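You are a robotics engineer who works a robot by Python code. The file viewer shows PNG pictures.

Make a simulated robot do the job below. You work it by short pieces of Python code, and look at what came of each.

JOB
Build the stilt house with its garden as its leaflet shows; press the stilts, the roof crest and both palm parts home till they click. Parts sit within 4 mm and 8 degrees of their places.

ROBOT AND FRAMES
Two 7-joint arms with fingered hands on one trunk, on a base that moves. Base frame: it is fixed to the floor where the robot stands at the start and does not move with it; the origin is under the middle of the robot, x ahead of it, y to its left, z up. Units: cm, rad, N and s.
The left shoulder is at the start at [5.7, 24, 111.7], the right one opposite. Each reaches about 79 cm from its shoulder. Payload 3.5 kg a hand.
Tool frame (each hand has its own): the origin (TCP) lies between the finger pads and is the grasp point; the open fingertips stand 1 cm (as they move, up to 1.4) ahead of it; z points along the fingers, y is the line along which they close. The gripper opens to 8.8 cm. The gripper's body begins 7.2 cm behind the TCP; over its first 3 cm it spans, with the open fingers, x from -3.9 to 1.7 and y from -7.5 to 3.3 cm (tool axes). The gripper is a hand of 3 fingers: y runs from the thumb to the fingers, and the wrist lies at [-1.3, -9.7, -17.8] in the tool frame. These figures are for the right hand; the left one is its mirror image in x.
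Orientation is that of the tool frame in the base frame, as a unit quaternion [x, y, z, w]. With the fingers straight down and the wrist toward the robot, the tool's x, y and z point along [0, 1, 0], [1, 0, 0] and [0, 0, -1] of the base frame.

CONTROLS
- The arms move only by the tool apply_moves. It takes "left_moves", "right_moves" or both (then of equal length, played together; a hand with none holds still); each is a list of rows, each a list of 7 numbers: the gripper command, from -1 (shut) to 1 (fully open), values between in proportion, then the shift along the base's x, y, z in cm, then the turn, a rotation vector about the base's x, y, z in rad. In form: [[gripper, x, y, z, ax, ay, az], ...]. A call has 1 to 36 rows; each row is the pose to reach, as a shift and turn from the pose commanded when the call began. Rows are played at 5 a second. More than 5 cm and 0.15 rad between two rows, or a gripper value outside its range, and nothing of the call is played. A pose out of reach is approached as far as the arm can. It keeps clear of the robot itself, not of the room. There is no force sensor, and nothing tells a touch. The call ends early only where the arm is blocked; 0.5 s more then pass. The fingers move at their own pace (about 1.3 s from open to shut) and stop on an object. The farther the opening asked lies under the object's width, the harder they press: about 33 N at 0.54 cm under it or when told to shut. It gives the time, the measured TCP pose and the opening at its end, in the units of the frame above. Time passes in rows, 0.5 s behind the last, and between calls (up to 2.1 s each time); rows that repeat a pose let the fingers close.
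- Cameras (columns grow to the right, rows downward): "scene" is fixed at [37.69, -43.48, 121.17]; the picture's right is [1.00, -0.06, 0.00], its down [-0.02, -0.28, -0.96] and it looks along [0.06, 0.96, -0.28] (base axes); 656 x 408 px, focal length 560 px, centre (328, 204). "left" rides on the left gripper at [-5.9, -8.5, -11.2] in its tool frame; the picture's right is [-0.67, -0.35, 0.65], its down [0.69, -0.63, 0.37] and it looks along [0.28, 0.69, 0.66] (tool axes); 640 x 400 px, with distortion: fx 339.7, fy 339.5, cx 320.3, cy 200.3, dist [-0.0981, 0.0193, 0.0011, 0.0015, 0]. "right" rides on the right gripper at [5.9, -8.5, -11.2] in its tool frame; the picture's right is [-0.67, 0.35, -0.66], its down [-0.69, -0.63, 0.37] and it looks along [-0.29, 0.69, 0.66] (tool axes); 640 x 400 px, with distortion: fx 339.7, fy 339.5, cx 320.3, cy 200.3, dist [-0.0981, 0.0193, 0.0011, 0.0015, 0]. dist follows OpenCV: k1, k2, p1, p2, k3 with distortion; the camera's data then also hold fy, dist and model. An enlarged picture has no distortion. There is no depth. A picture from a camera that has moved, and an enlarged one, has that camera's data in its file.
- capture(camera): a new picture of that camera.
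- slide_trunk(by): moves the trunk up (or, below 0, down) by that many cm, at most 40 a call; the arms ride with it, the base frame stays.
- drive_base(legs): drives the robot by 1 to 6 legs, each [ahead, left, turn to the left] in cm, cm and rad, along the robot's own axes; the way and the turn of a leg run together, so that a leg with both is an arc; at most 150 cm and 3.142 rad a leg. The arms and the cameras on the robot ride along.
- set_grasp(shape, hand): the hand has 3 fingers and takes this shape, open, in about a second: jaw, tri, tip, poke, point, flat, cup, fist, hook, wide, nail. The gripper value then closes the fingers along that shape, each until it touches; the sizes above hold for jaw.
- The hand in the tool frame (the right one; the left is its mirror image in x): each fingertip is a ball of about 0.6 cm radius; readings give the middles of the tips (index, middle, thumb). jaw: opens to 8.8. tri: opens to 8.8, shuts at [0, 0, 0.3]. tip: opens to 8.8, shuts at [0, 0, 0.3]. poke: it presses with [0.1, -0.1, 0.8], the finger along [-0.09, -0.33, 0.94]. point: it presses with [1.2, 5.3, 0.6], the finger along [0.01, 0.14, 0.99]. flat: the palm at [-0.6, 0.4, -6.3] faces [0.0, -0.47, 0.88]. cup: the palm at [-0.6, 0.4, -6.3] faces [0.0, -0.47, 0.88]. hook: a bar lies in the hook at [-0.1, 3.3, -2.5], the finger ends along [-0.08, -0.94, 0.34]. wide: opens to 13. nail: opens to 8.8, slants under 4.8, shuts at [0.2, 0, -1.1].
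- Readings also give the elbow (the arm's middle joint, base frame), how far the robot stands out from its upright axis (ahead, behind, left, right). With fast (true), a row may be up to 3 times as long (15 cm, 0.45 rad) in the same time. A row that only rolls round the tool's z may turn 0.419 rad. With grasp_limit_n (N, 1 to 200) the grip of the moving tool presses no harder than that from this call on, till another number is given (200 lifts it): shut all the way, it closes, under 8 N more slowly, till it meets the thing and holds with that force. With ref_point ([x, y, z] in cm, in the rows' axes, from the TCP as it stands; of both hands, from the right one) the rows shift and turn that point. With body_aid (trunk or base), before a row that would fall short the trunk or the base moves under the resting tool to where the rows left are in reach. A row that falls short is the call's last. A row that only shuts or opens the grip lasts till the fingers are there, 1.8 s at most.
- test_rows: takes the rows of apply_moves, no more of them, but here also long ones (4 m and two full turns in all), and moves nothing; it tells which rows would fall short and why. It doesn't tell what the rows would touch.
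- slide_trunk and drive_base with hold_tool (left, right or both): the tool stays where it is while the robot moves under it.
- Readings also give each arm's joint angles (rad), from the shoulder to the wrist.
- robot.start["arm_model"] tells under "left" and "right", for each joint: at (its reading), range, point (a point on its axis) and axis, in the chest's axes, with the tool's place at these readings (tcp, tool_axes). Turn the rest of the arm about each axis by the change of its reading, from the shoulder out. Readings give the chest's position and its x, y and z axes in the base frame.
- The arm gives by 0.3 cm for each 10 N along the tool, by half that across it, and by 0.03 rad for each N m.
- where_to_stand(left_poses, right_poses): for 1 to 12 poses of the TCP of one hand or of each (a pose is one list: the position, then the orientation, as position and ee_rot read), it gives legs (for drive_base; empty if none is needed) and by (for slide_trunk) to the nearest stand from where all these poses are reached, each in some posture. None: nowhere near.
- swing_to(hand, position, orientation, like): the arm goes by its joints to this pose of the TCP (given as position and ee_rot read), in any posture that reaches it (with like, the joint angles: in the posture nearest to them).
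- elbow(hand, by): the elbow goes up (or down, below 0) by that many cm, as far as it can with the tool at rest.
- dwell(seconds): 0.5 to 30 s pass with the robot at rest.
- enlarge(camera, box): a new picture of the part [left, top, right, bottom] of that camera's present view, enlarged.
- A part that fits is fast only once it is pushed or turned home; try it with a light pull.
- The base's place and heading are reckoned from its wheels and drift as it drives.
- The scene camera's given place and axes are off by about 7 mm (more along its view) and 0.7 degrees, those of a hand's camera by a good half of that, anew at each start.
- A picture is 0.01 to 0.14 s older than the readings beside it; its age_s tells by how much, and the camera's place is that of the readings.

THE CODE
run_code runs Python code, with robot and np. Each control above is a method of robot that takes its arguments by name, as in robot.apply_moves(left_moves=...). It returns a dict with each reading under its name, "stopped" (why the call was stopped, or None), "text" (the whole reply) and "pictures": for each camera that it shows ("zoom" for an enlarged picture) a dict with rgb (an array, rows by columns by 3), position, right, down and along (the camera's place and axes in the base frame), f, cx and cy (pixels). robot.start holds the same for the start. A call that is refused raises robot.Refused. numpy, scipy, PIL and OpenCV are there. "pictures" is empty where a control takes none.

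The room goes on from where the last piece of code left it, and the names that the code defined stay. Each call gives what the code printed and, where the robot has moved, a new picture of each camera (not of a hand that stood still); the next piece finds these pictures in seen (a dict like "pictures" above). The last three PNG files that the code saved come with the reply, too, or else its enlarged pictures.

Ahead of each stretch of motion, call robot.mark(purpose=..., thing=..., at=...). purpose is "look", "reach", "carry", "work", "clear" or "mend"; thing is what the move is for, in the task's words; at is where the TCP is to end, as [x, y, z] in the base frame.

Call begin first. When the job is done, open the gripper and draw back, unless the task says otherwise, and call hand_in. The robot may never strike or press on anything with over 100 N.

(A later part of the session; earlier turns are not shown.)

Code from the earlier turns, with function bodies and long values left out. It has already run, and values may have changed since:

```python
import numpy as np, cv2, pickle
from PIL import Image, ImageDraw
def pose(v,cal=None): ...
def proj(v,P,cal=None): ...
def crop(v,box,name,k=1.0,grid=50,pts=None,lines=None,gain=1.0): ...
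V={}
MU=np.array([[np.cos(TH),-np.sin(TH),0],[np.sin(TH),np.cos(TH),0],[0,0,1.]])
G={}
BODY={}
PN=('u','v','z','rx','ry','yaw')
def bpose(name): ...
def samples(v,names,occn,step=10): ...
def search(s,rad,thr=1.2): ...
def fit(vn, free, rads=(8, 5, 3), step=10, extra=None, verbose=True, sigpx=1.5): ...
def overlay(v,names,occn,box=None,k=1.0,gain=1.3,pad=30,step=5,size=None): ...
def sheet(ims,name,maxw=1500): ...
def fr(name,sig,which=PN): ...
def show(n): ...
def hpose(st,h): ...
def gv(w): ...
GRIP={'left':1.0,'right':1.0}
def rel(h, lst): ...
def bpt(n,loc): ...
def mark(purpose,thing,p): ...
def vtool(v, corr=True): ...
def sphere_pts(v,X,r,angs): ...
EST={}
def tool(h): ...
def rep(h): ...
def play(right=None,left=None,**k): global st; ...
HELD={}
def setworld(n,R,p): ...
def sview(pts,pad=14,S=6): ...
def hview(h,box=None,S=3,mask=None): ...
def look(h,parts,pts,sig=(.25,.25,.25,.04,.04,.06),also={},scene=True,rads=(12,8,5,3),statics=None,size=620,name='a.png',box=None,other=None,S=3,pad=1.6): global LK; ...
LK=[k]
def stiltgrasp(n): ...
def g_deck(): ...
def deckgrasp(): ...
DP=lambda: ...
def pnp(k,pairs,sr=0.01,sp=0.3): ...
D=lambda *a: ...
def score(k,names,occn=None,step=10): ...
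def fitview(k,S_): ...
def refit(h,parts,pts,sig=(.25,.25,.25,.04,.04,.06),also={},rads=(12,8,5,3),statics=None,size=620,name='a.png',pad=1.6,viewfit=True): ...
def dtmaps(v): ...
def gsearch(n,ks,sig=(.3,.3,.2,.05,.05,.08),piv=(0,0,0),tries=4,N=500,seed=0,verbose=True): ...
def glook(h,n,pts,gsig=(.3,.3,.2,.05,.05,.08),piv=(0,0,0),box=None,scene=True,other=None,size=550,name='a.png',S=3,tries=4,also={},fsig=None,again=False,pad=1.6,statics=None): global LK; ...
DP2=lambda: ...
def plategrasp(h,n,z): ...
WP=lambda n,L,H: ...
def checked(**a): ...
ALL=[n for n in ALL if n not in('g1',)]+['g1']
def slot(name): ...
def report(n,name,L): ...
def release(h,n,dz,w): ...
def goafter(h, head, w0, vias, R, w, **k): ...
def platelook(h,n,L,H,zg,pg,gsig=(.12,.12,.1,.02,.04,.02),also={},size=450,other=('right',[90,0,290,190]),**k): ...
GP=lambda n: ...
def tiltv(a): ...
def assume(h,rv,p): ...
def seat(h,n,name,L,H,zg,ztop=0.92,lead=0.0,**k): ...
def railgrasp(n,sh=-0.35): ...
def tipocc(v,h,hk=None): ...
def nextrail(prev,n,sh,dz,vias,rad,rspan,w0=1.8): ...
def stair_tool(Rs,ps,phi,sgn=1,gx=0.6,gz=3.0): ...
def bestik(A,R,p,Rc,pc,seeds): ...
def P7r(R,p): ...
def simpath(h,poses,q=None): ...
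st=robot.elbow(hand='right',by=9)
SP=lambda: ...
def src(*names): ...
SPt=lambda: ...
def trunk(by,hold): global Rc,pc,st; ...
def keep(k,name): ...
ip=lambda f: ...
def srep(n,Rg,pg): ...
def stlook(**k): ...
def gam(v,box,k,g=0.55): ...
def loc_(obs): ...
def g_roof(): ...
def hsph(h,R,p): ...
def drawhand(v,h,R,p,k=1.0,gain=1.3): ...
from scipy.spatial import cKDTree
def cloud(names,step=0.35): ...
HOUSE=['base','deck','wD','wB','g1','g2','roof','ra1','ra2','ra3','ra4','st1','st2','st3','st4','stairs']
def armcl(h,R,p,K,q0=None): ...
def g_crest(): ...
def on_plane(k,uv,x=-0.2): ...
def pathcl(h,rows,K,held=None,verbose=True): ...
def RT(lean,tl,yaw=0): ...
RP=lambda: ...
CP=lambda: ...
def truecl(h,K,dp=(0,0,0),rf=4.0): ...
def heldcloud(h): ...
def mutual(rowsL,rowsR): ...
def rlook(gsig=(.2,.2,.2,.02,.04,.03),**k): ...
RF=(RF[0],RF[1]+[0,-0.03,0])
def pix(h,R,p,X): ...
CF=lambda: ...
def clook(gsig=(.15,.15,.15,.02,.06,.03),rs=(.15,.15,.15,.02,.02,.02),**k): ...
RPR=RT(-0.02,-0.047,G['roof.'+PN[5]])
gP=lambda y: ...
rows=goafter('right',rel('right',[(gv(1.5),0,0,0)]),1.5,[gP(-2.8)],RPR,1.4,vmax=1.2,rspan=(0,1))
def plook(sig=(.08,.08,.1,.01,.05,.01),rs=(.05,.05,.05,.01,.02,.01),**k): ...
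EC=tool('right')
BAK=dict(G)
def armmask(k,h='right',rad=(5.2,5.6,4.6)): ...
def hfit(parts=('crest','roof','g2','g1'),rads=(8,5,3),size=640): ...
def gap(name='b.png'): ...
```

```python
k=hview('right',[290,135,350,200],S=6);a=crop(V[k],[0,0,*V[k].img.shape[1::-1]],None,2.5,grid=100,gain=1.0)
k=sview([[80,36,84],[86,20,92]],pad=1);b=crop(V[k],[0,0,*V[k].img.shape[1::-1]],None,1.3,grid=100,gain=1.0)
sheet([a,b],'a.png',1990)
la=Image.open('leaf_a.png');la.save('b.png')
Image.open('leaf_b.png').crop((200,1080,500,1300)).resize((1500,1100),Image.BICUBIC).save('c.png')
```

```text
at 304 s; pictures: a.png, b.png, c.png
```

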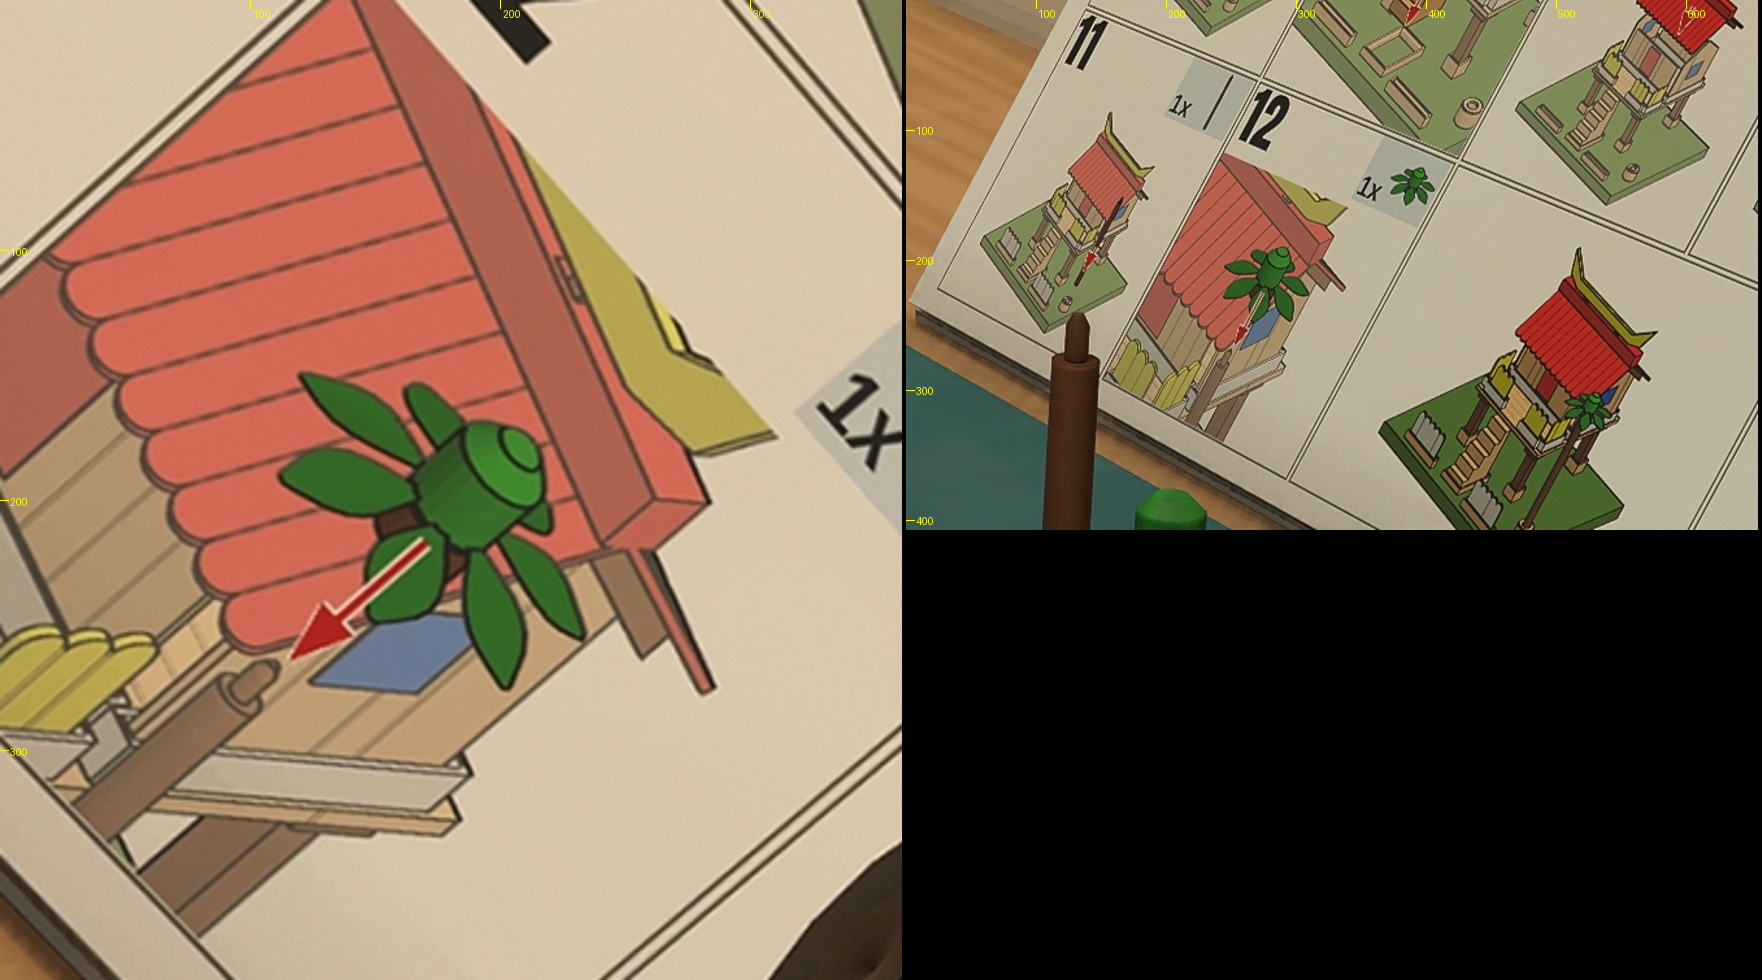

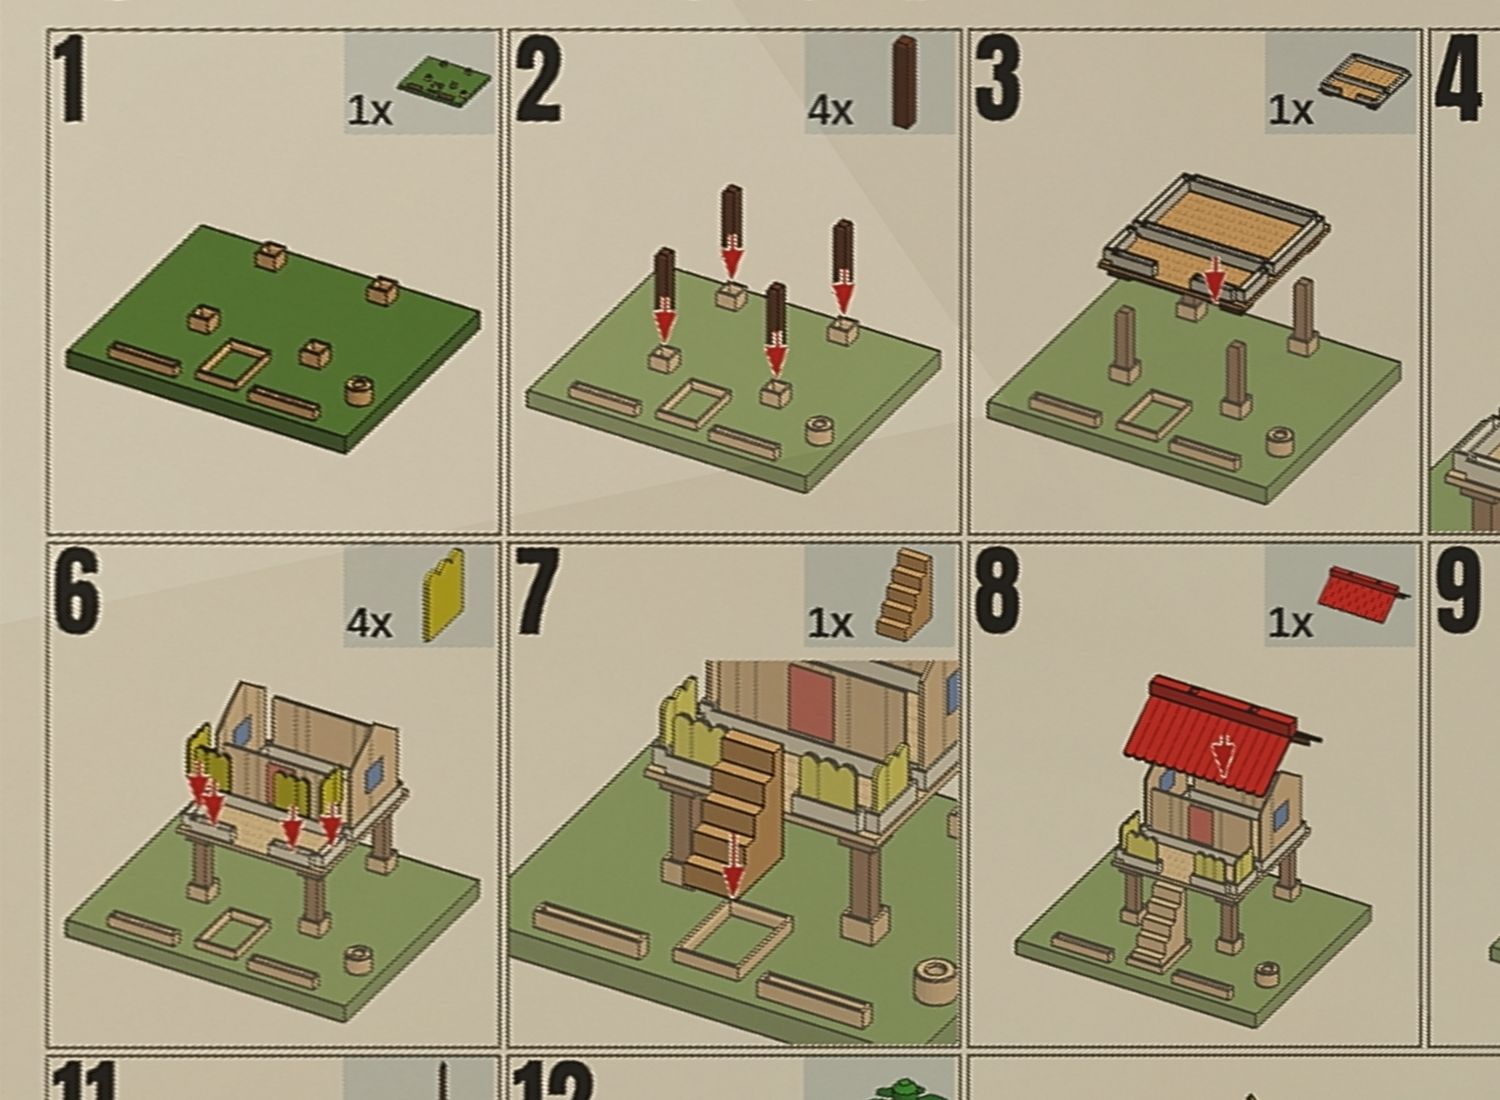

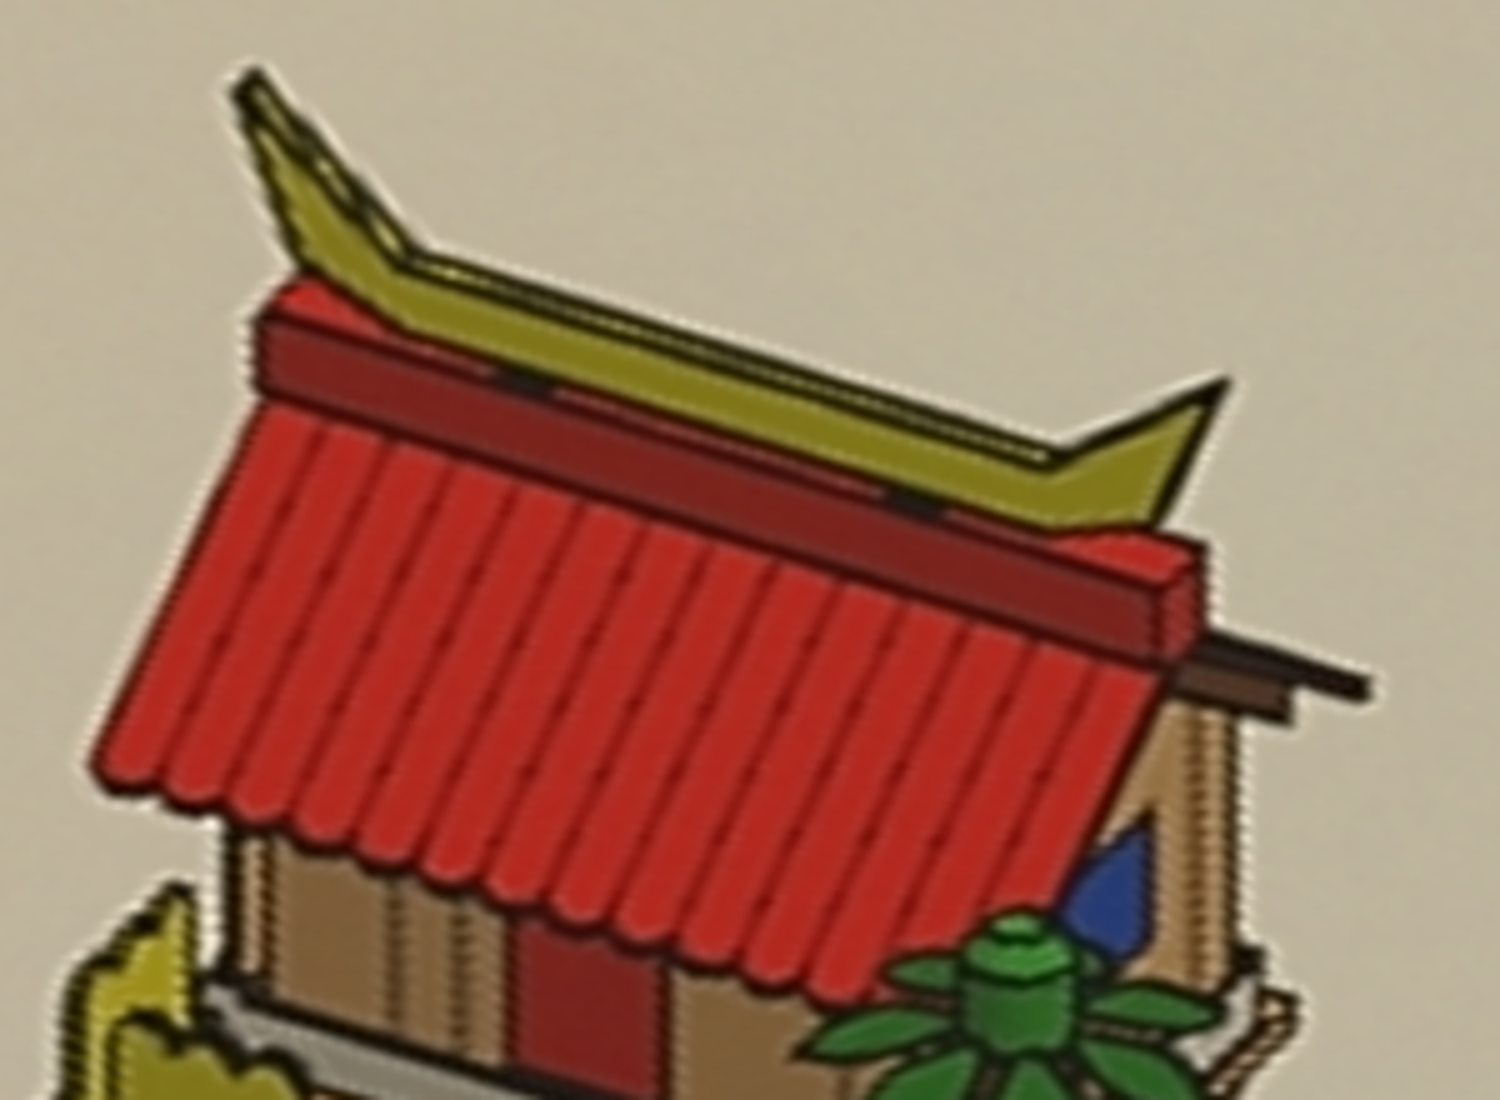

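```python
G.update({k:v for k,v in BAK.items() if k.startswith(('deck','g1','g2'))})
play(right=rel('right',[(-1,0.03,0,-0.15),(-1,0.06,0,-0.3),(-1,0.08,0,-0.4)]))
gap('a.png')
```

```text
right t 304.4 read [ 59.71  34.08 100.77] read-est [ 0.03 -0.02  1.09] rot [-0.009, -0.06, 0.007] w 0.01 tips [[0.42, 0.41, 0.26], [-1.05, 0.44, 0.2], [-0.08, -0.64, 0.17]] q [0.94, 0.34, -0.76, 1.89, 1.12, -2.28, 1.89] el [ 41.   8. 105.] stopped None
at 304 s; pictures: scene, a.png
```

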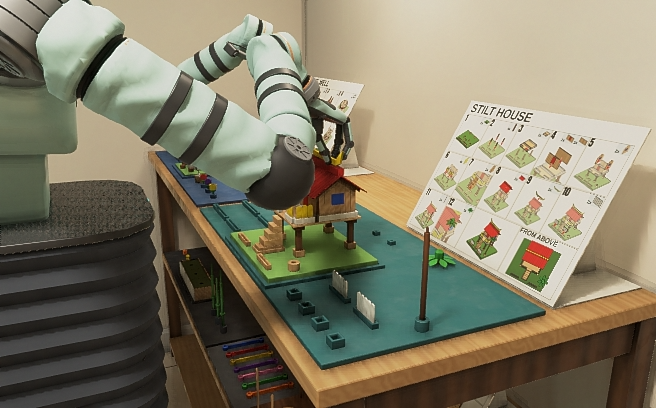

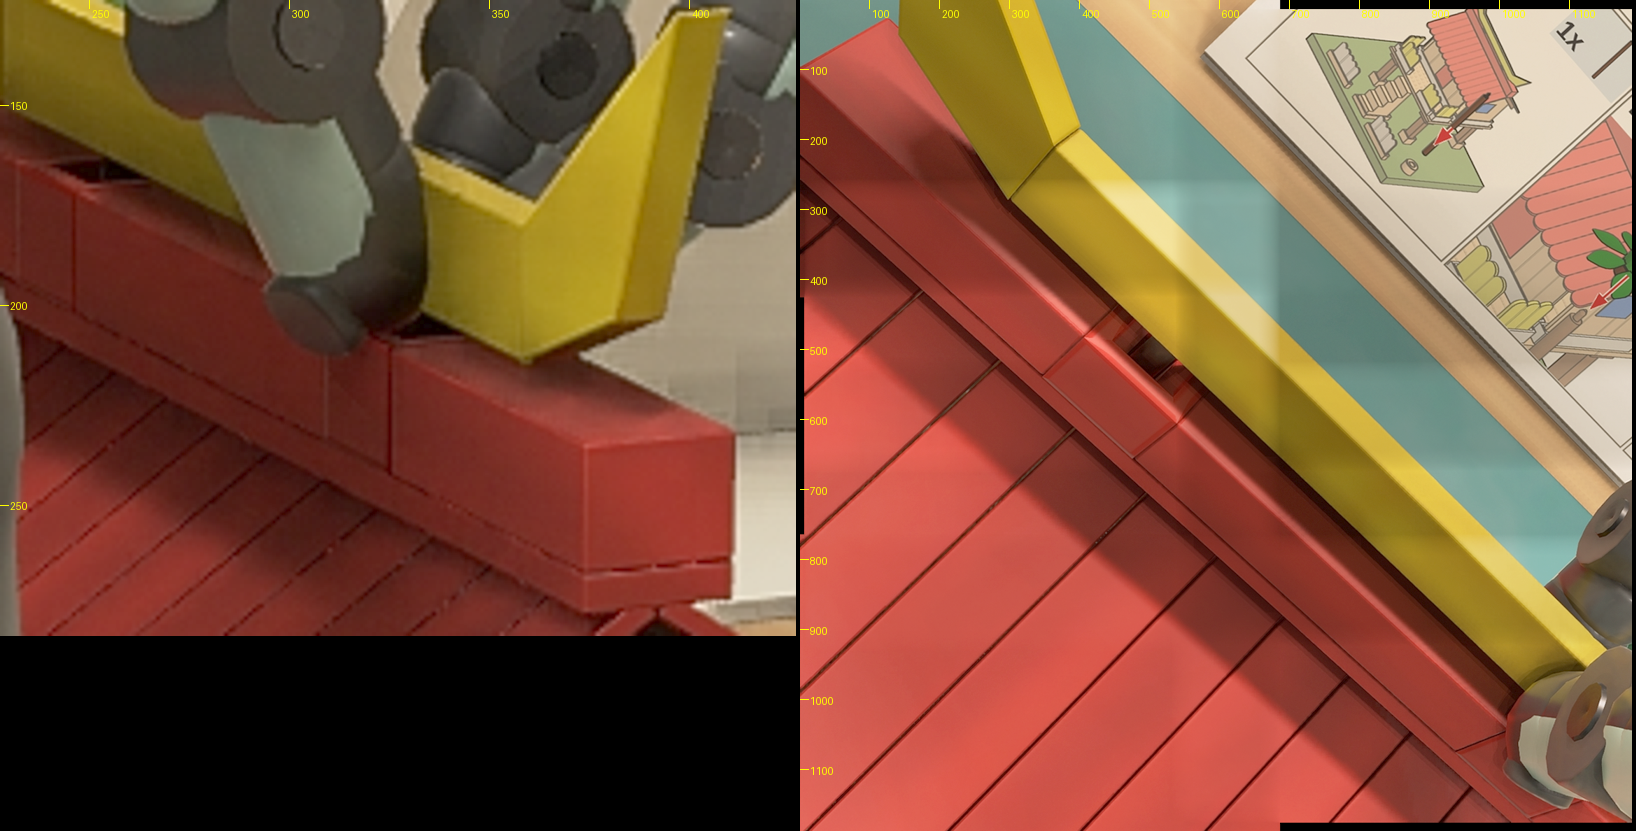

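```python
def gapfit(ks,show_=None):
    # roof first from several starts, then the crest relative to it
    for k in ks:
        if k[0]=='s': armmask(k)
    best=None;R0,p0=RF
    for du in (-0.12,0,0.08):
      for dz in (-0.06,0.03):
        setworld('roof',R0,p0+[du,0,dz]);setworld('crest',R0,p0+[du,0,dz+0.15])
        bak={k:V[k].d.copy() for k in ks if k[0]!='s'}
        free={**fr('crest',(.1,.1,.15,.02,.05,.02)),**fr('roof',(.1,.1,.1,.02,.02,.02))}
        for k in bak: free.update({f'view:{k}:{i}':(None,0.004 if i<3 else 0.15) for i in range(6)})
        fit({k:(['roof','crest'],['roof','crest']) for k in ks},free,rads=(10,6,4,2.5),step=5,verbose=False)
        sc=[]
        for k in ks:
            x=[]
            for q in samples(V[k],['roof','crest'],['roof','crest'],5): search(q,3);x.append(np.where(q['w']>0,q['w']*np.exp(-0.5*(q['d']/0.8)**2),0))
            sc.append(np.concatenate(x).mean())
        if best is None or np.mean(sc)>best[0]: best=(np.mean(sc),sc,bpose('roof'),bpose('crest'),{k:V[k].d.copy() for k in bak})
        for k in bak: V[k].d=bak[k]
    setworld('roof',*best[2]);setworld('crest',*best[3])
    for k in best[4]: V[k].d=best[4][k]
    Rr,pr=best[2];print(ks,np.round(best[1],2),'gap at pegs',[(Rr.T@(bpt('crest',[0,y,0])-pr)-[0,y,0]).round(2).tolist() for y in(-3,3)]);srep('roof',*RF);srep('crest',Rr,pr)
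    if show_:
        ims=[]
        for k in ks:
            uv=proj(V[k],np.array(CP())@MU.T);ims.append(overlay(V[k],['roof','crest'],['roof','crest'],box=[*(uv.min(0)-40).clip(0,None),*np.minimum(uv.max(0)+40,V[k].img.shape[1::-1])],size=640,step=7))
        sheet(ims,show_,1950)
print([k for k in V if k[1:].isdigit() and int(k[1:])>200])
if 'r229' in V: gapfit(['r229','s230','l231'],'b.png')
gapfit(['r235','s236','l237'])
def three():
    a=hview('right',[0,0,500,400]);tipocc(V[a],'right') ;b=sview(CP()+RP());c=hview('left',[260,0,640,300]);return [a,b,c]
EST['right']=(EST['right'][0],EST['right'][1]+[0,0,0.9]);ks3=three();EST['right']=(EST['right'][0],EST['right'][1]-[0,0,0.9])
V[ks3[0]].d=V['r235'].d.copy()+0;V[ks3[0]].d[3:]+=pose(V[ks3[0]])[0].T@(pose(V['r235'])[1]-pose(V[ks3[0]])[1])
V[ks3[2]].d=V['l237'].d.copy();V[ks3[2]].d[3:]+=pose(V[ks3[2]])[0].T@(pose(V['l237'])[1]-pose(V[ks3[2]])[1])
gapfit(ks3,'a.png')
Rt,pt=vtool(V[ks3[0]]);Rt,pt=MU.T@Rt,MU.T@pt;Rq,pq=bpose('roof');print('deflection',pt-EST['right'][1],'tips over ridge',[(Rq.T@(Rt@np.array(t)+pt-pq)).round(2).tolist() for t in st['right_fingertips']])
```

```text
['r229', 's230', 'l231', 'r232', 's233', 'l234', 'r235', 's236', 'l237', 's238', 'r239', 'r240', 's241', 's242', 'r243']
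['r229', 's230', 'l231'] [0.84 0.76 0.76] gap at pegs [[-0.02, -0.01, 0.2], [0.0, -0.01, 0.19]]
roof off [-0.03, 0.01, -0.03] rot [-0.001, 0.002, 0.005]
crest off [-0.01, -0.01, 0.2] rot [-0.002, 0.005, -0.003]
['r235', 's236', 'l237'] [0.84 0.78 0.77] gap at pegs [[0.05, -0.02, 0.18], [0.05, -0.02, 0.21]]
roof off [-0.07, -0.01, -0.0] rot [-0.002, 0.002, -0.008]
crest off [0.05, -0.02, 0.2] rot [0.005, 0.007, 0.002]
['r244', 's245', 'l246'] [0.72 0.7  0.68] gap at pegs [[0.03, -0.02, 0.17], [0.07, -0.02, 0.15]]
roof off [-0.04, -0.03, -0.01] rot [0.002, 0.002, -0.006]
crest off [0.05, -0.02, 0.16] rot [-0.003, 0.004, -0.007]
deflection [-0.03  0.06  0.86] tips over ridge [[0.59, -2.33, 0.56], [0.63, -3.8, 0.65], [-0.46, -2.84, 0.59]]
at 304 s; pictures: b.png, a.png
```

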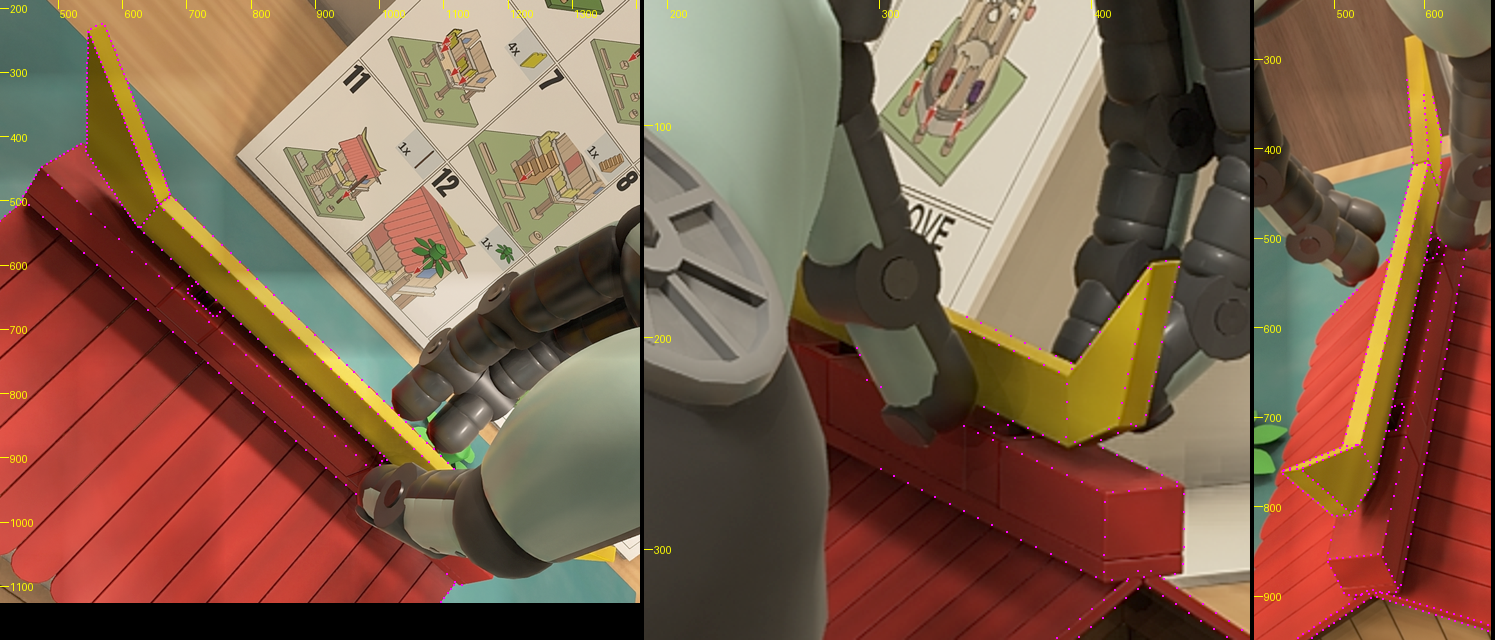

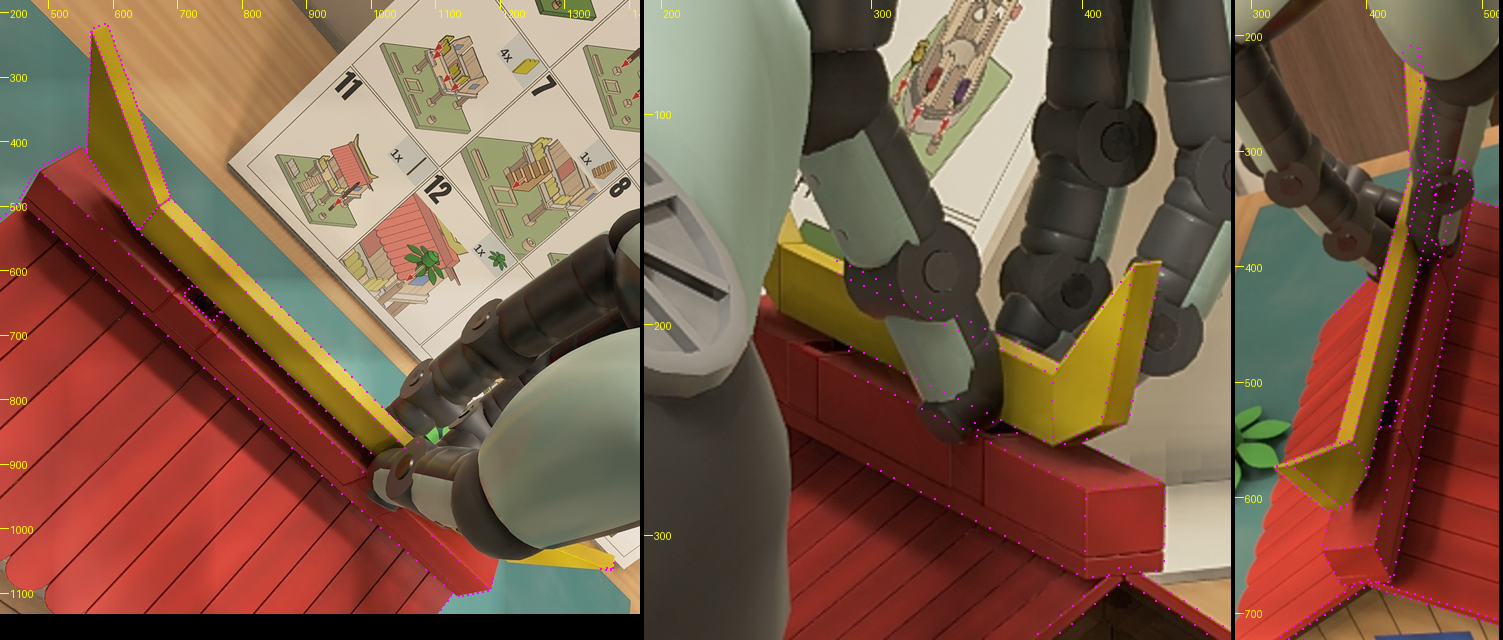

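```python
print([(n,round(bpose(n)[1][2],2)) for n in ('st1','st2','st3','st4')],bpose('base')[1])
k=hview('right',[295,140,345,195],S=6);v=V[k];im=v.img.astype(float)
crop(v,[0,0,*im.shape[1::-1]],'a.png',4,grid=20,gain=1.0)
print(im.shape)
```

```text
[('st1', np.float64(84.28)), ('st2', np.float64(84.26)), ('st3', np.float64(84.27)), ('st4', np.float64(84.3))] [57.44 36.87 84.29]
(331, 301, 3)
at 304 s; pictures: a.png
```

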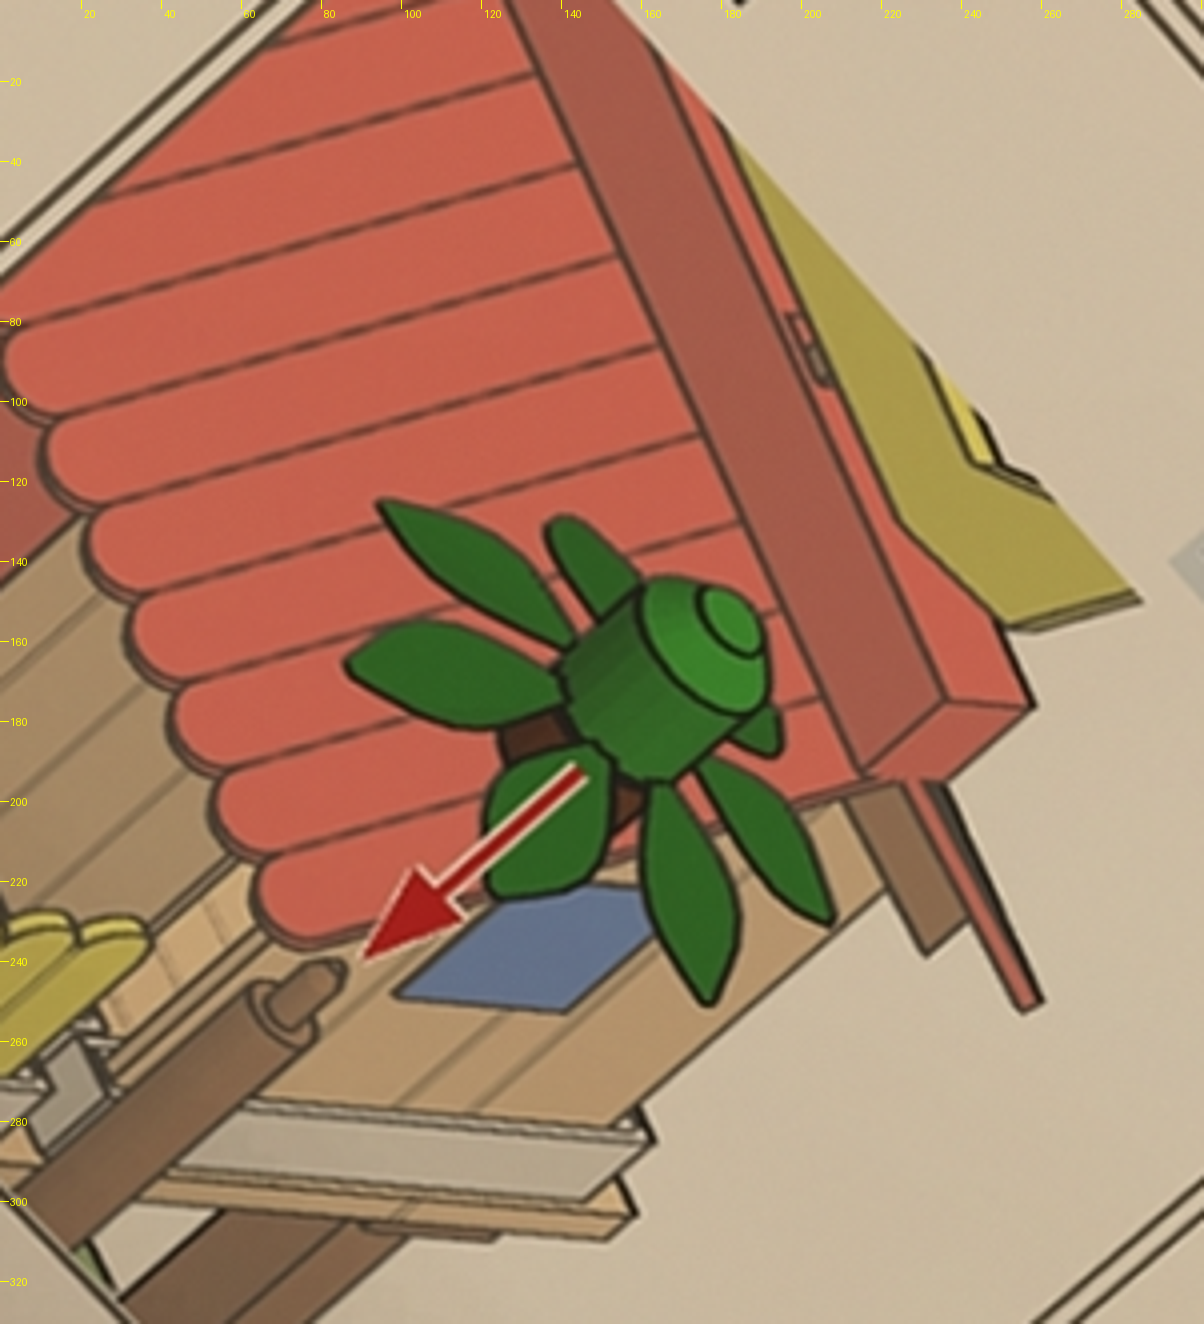

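```python
Rt,pt=vtool(V[ks3[0]]);df=(MU.T@pt-EST['right'][1])[2]
PK=np.array([0.1,-0.1,0.8]);RPK=RT(0.08,-0.3)
top=lambda y,dz=0:bpt('roof',[0.0,y,0.2+G['cH']+dz])
gK=lambda y,dz=0:top(y,dz)-RPK@(PK-0.6*np.array([-0.09,-0.33,0.94]))+[0,0,0.6]
p0=EST['right'][1]
head=rel('right',[(-1,-0.04,0,df*0.55),(-1,-0.08,0,df+0.05),(gv(1.6),-0.08,0,df+0.05)])
rows=goafter('right',head,1.6,[p0+[-0.08,0,df+2.0],gK(-3,1.3)],RPK,1.8,rad=0.7,rspan=(0.35,1.0),vmax=1.2)
print(len(rows),gK(-3,1.3),p0)
o=pathcl('right',rows,cKDTree(cloud(HOUSE+['crest'])),verbose=False);print([(float(x[3]),float(x[5])) for x in o])
a=checked(right=rows)
mark('work','roof crest, press over the right peg with one finger',gK(-3))
play(**a)
st=robot.set_grasp(shape='poke',hand='right');GRIP['right']=1.0;rep('right');print(st['text'][:300])
setworld('crest',bpose('roof')[0],bpt('roof',[0,0,0.18]))
plook()
```

```text
8 [ 59.33  33.73 103.  ] [59.68 34.1  99.68]
[(2.0, -0.5), (2.3, -0.3), (2.3, 0.2), (2.7, 0.5), (3.2, 0.6), (3.8, 1.0), (4.0, 1.2), (4.1, 1.3)]
right t 307.3 read [ 59.35  33.68 103.03] read-est [ 0.02 -0.05  0.03] rot [0.075, -0.31, 0.012] w 1.75 tips [[0.53, 1.43, 0.38], [-0.86, 1.45, 0.28], [-0.03, -1.54, 0.2]] q [0.89, 0.43, -0.83, 2.09, 0.84, -2.13, 1.91] el [ 40.   5. 105.] stopped None
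right t 308.9 read [ 59.39  33.64 103.06] read-est [ 0.06 -0.1   0.06] rot [0.075, -0.309, 0.01] w 0.0 tips [[0.1, 0.74, 0.38], [-0.8, -0.34, -3.84], [1.0, 0.16, -3.35]] q [0.89, 0.43, -0.83, 2.09, 0.84, -2.14, 1.91] el [ 40.   6. 105.] stopped None
t: 308.9
left_position: [35.28, 70.92, 105.87]
left_ee_rot: [0.863, 0.48, -0.108, 0.12]
left_width: 2.83
left_shape: jaw
left_fingertips: [[-0.51, 2.13, 0.3], [0.87, 2.0, 0.36], [0.01, -2.24, 0.32]]
left_joint angles: [0.71, 0.845, -0.253, 1.806, 2.042, -1.688, 0.407]
left_elbow: [3.41, 86.6, 108.49
r248 view score 0.6 tries 8 [-0.2   0.01 -0.03]
l250 view score 0.64 tries 8 [ 0.04 -0.07 -0.12]
est change [-0.02  0.03  0.  ] [-0.01, -0.0115, -0.0007]
r248:n638 in0.87 s249:n791 in0.49 l250:n3109 in0.80
crest 59.517 36.902 17.071 0.000 0.001 -0.018 sd [0.005, 0.006, 0.005, 0.001, 0.002, 0.001] score [0.78, 0.84, 0.76]
roof off [-0.03, -0.06, -0.02] rot [0.0, 0.001, -0.005]
crest off [0.01, 0.01, 0.2] rot [-0.001, 0.001, -0.013]
TCP [-0.16 -3.19  3.08] tips [[0.66, -3.04, 2.95], [-1.61, -4.29, 6.57], [-1.06, -2.45, 6.38]]
at 309 s; pictures: scene, right, a.png
```

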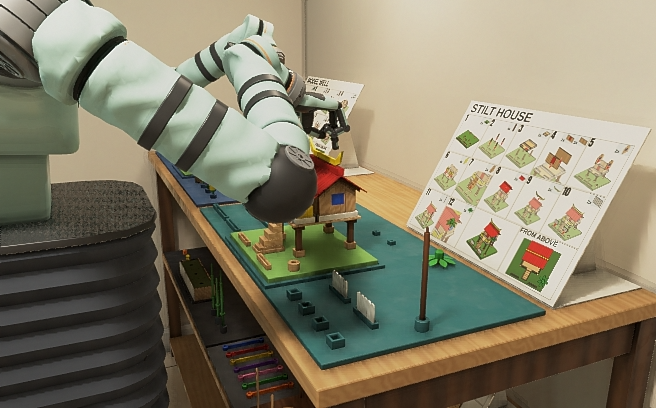

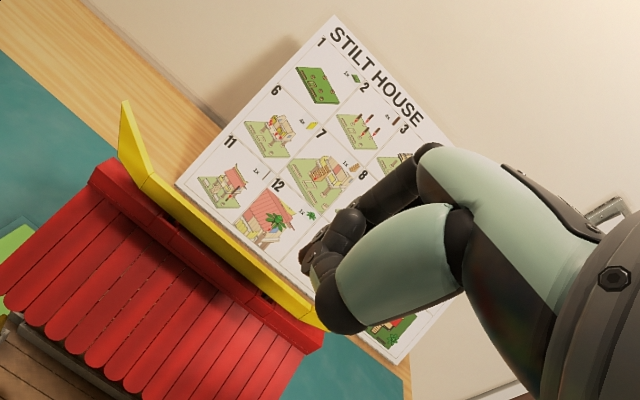

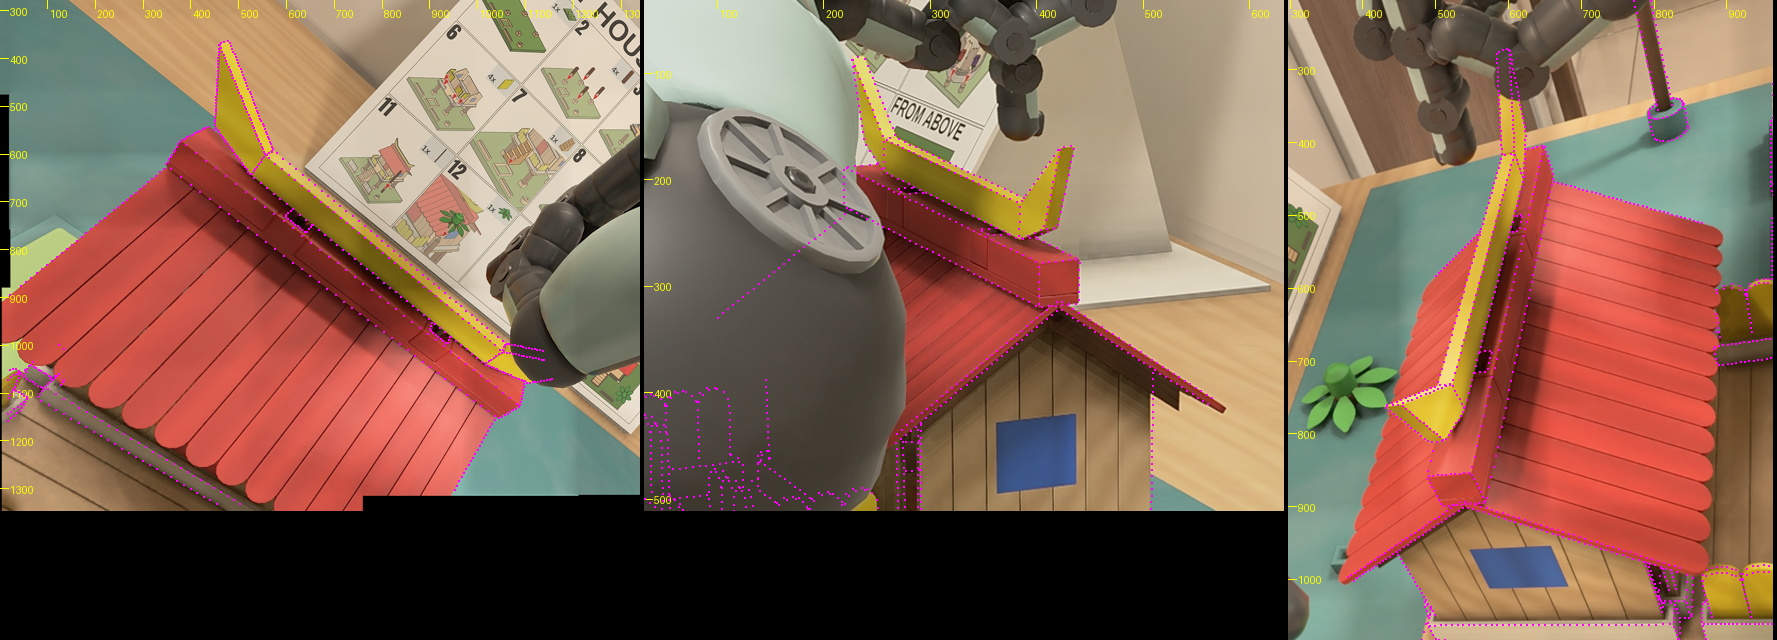

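```python
def tipview(h='right',i=0,ks=None,r=0.58,name='a.png',E=None):
    Rt,pt=E or EST[h];X=MU@(Rt@np.array(st[h+'_fingertips'][i])+pt);ims=[]
    for k in ks or LK[1:]:
        v=V[k];c=proj(v,X);P=sphere_pts(v,X,r,np.linspace(0,2*np.pi,40));R_=np.linalg.norm(P[0]-c)*5
        b=[int(c[0]-R_),int(c[1]-R_*0.7),int(c[0]+R_),int(c[1]+R_*1.3)];kk=700/(b[2]-b[0]);im=crop(v,b,None,kk,grid=20,gain=1.5);d=ImageDraw.Draw(im)
        for x,y in P: X_=(x-b[0]+.5)*kk;Y_=(y-b[1]+.5)*kk;d.rectangle([X_-1,Y_-1,X_+1,Y_+1],fill=(255,0,255))
        ims.append(im)
    sheet(ims,name,1990)
tipview()
```

```text
at 309 s; pictures: a.png
```

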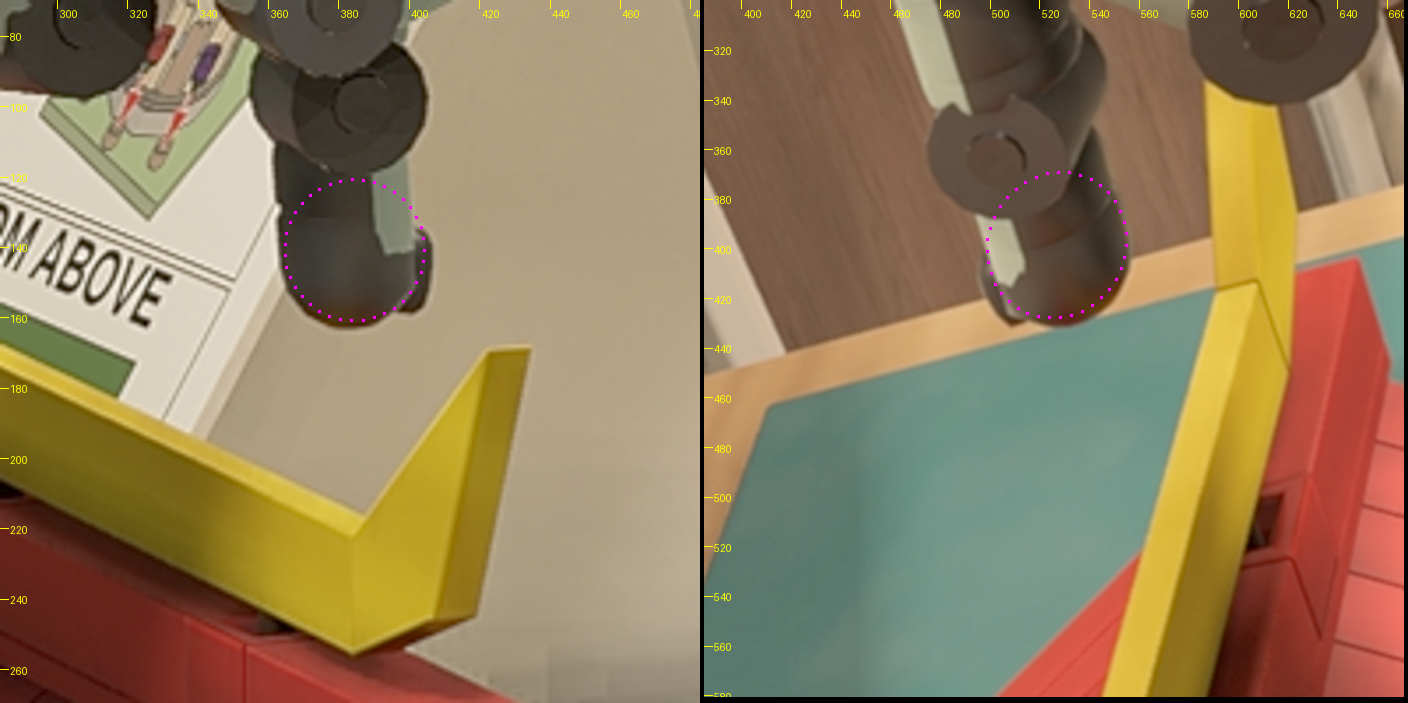

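```python
def tipnow(): 
    Rt,pt=EST['right'];return Rt@np.array(st['right_fingertips'][0])+pt
d=bpt('crest',[0.0,-3,G['cH']+0.62])-tipnow();print(d)
rows=rel('right',[(1,d[0]*0.5,d[1]*0.5,d[2]*0.2),(1,d[0],d[1],d[2]*0.55),(1,d[0],d[1],d[2]*0.85),(1,d[0],d[1],d[2]),(1,d[0]+0.02,d[1],d[2]-0.25),(1,d[0]+0.05,d[1],d[2]-0.5)])
play(**checked(right=rows),grasp_limit_n=200)
def presslook(dz,name='a.png'):
    global LK
    EC=tool('right');EST['right']=(EC[0],EC[1]+[0,0,dz]);ks=three();EST['right']=EC
    fitview(ks[0],[n for n in ALL if n not in('crest',)]) if False else None
    V[ks[2]].d=V['lO'].d.copy();V[ks[2]].d[3:]+=pose(V[ks[2]])[0].T@(pose(V['lO'])[1]-pose(V[ks[2]])[1])
    gapfit(ks,name);LK=ks
    Rt,pt=vtool(V[ks[0]]);Rt,pt=MU.T@Rt,MU.T@pt;Rq,pq=bpose('crest');print('deflection',pt-EC[1],'tip on crest',(Rq.T@(Rt@np.array(st['right_fingertips'][0])+pt-pq)).round(2));return Rt,pt
V['lO']=V[LK[2]]
E=presslook(0.35);tipview(E=E,name='b.png')
```

```text
[-0.66  0.06 -1.35]
right t 310.4 read [ 58.69  33.57 101.54] read-est [-0.02 -0.2   0.38] rot [0.076, -0.311, 0.009] w 0.0 tips [[0.24, 0.11, 0.34], [-0.76, -0.28, -3.94], [0.5, -0.27, -3.38]] q [0.87, 0.44, -0.88, 2.1, 0.79, -2.1, 1.93] el [ 39.   5. 105.] stopped None
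['r251', 's252', 'l253'] [0.74 0.7  0.75] gap at pegs [[-0.02, 0.01, 0.03], [0.05, 0.01, 0.12]]
roof off [0.0, 0.0, -0.02] rot [0.001, 0.001, -0.005]
crest off [0.02, 0.01, 0.07] rot [0.015, 0.003, -0.011]
deflection [-0.05  0.07  0.34] tip on crest [-0.67 -2.84  1.46]
at 310 s; pictures: scene, right, a.png, b.png
```

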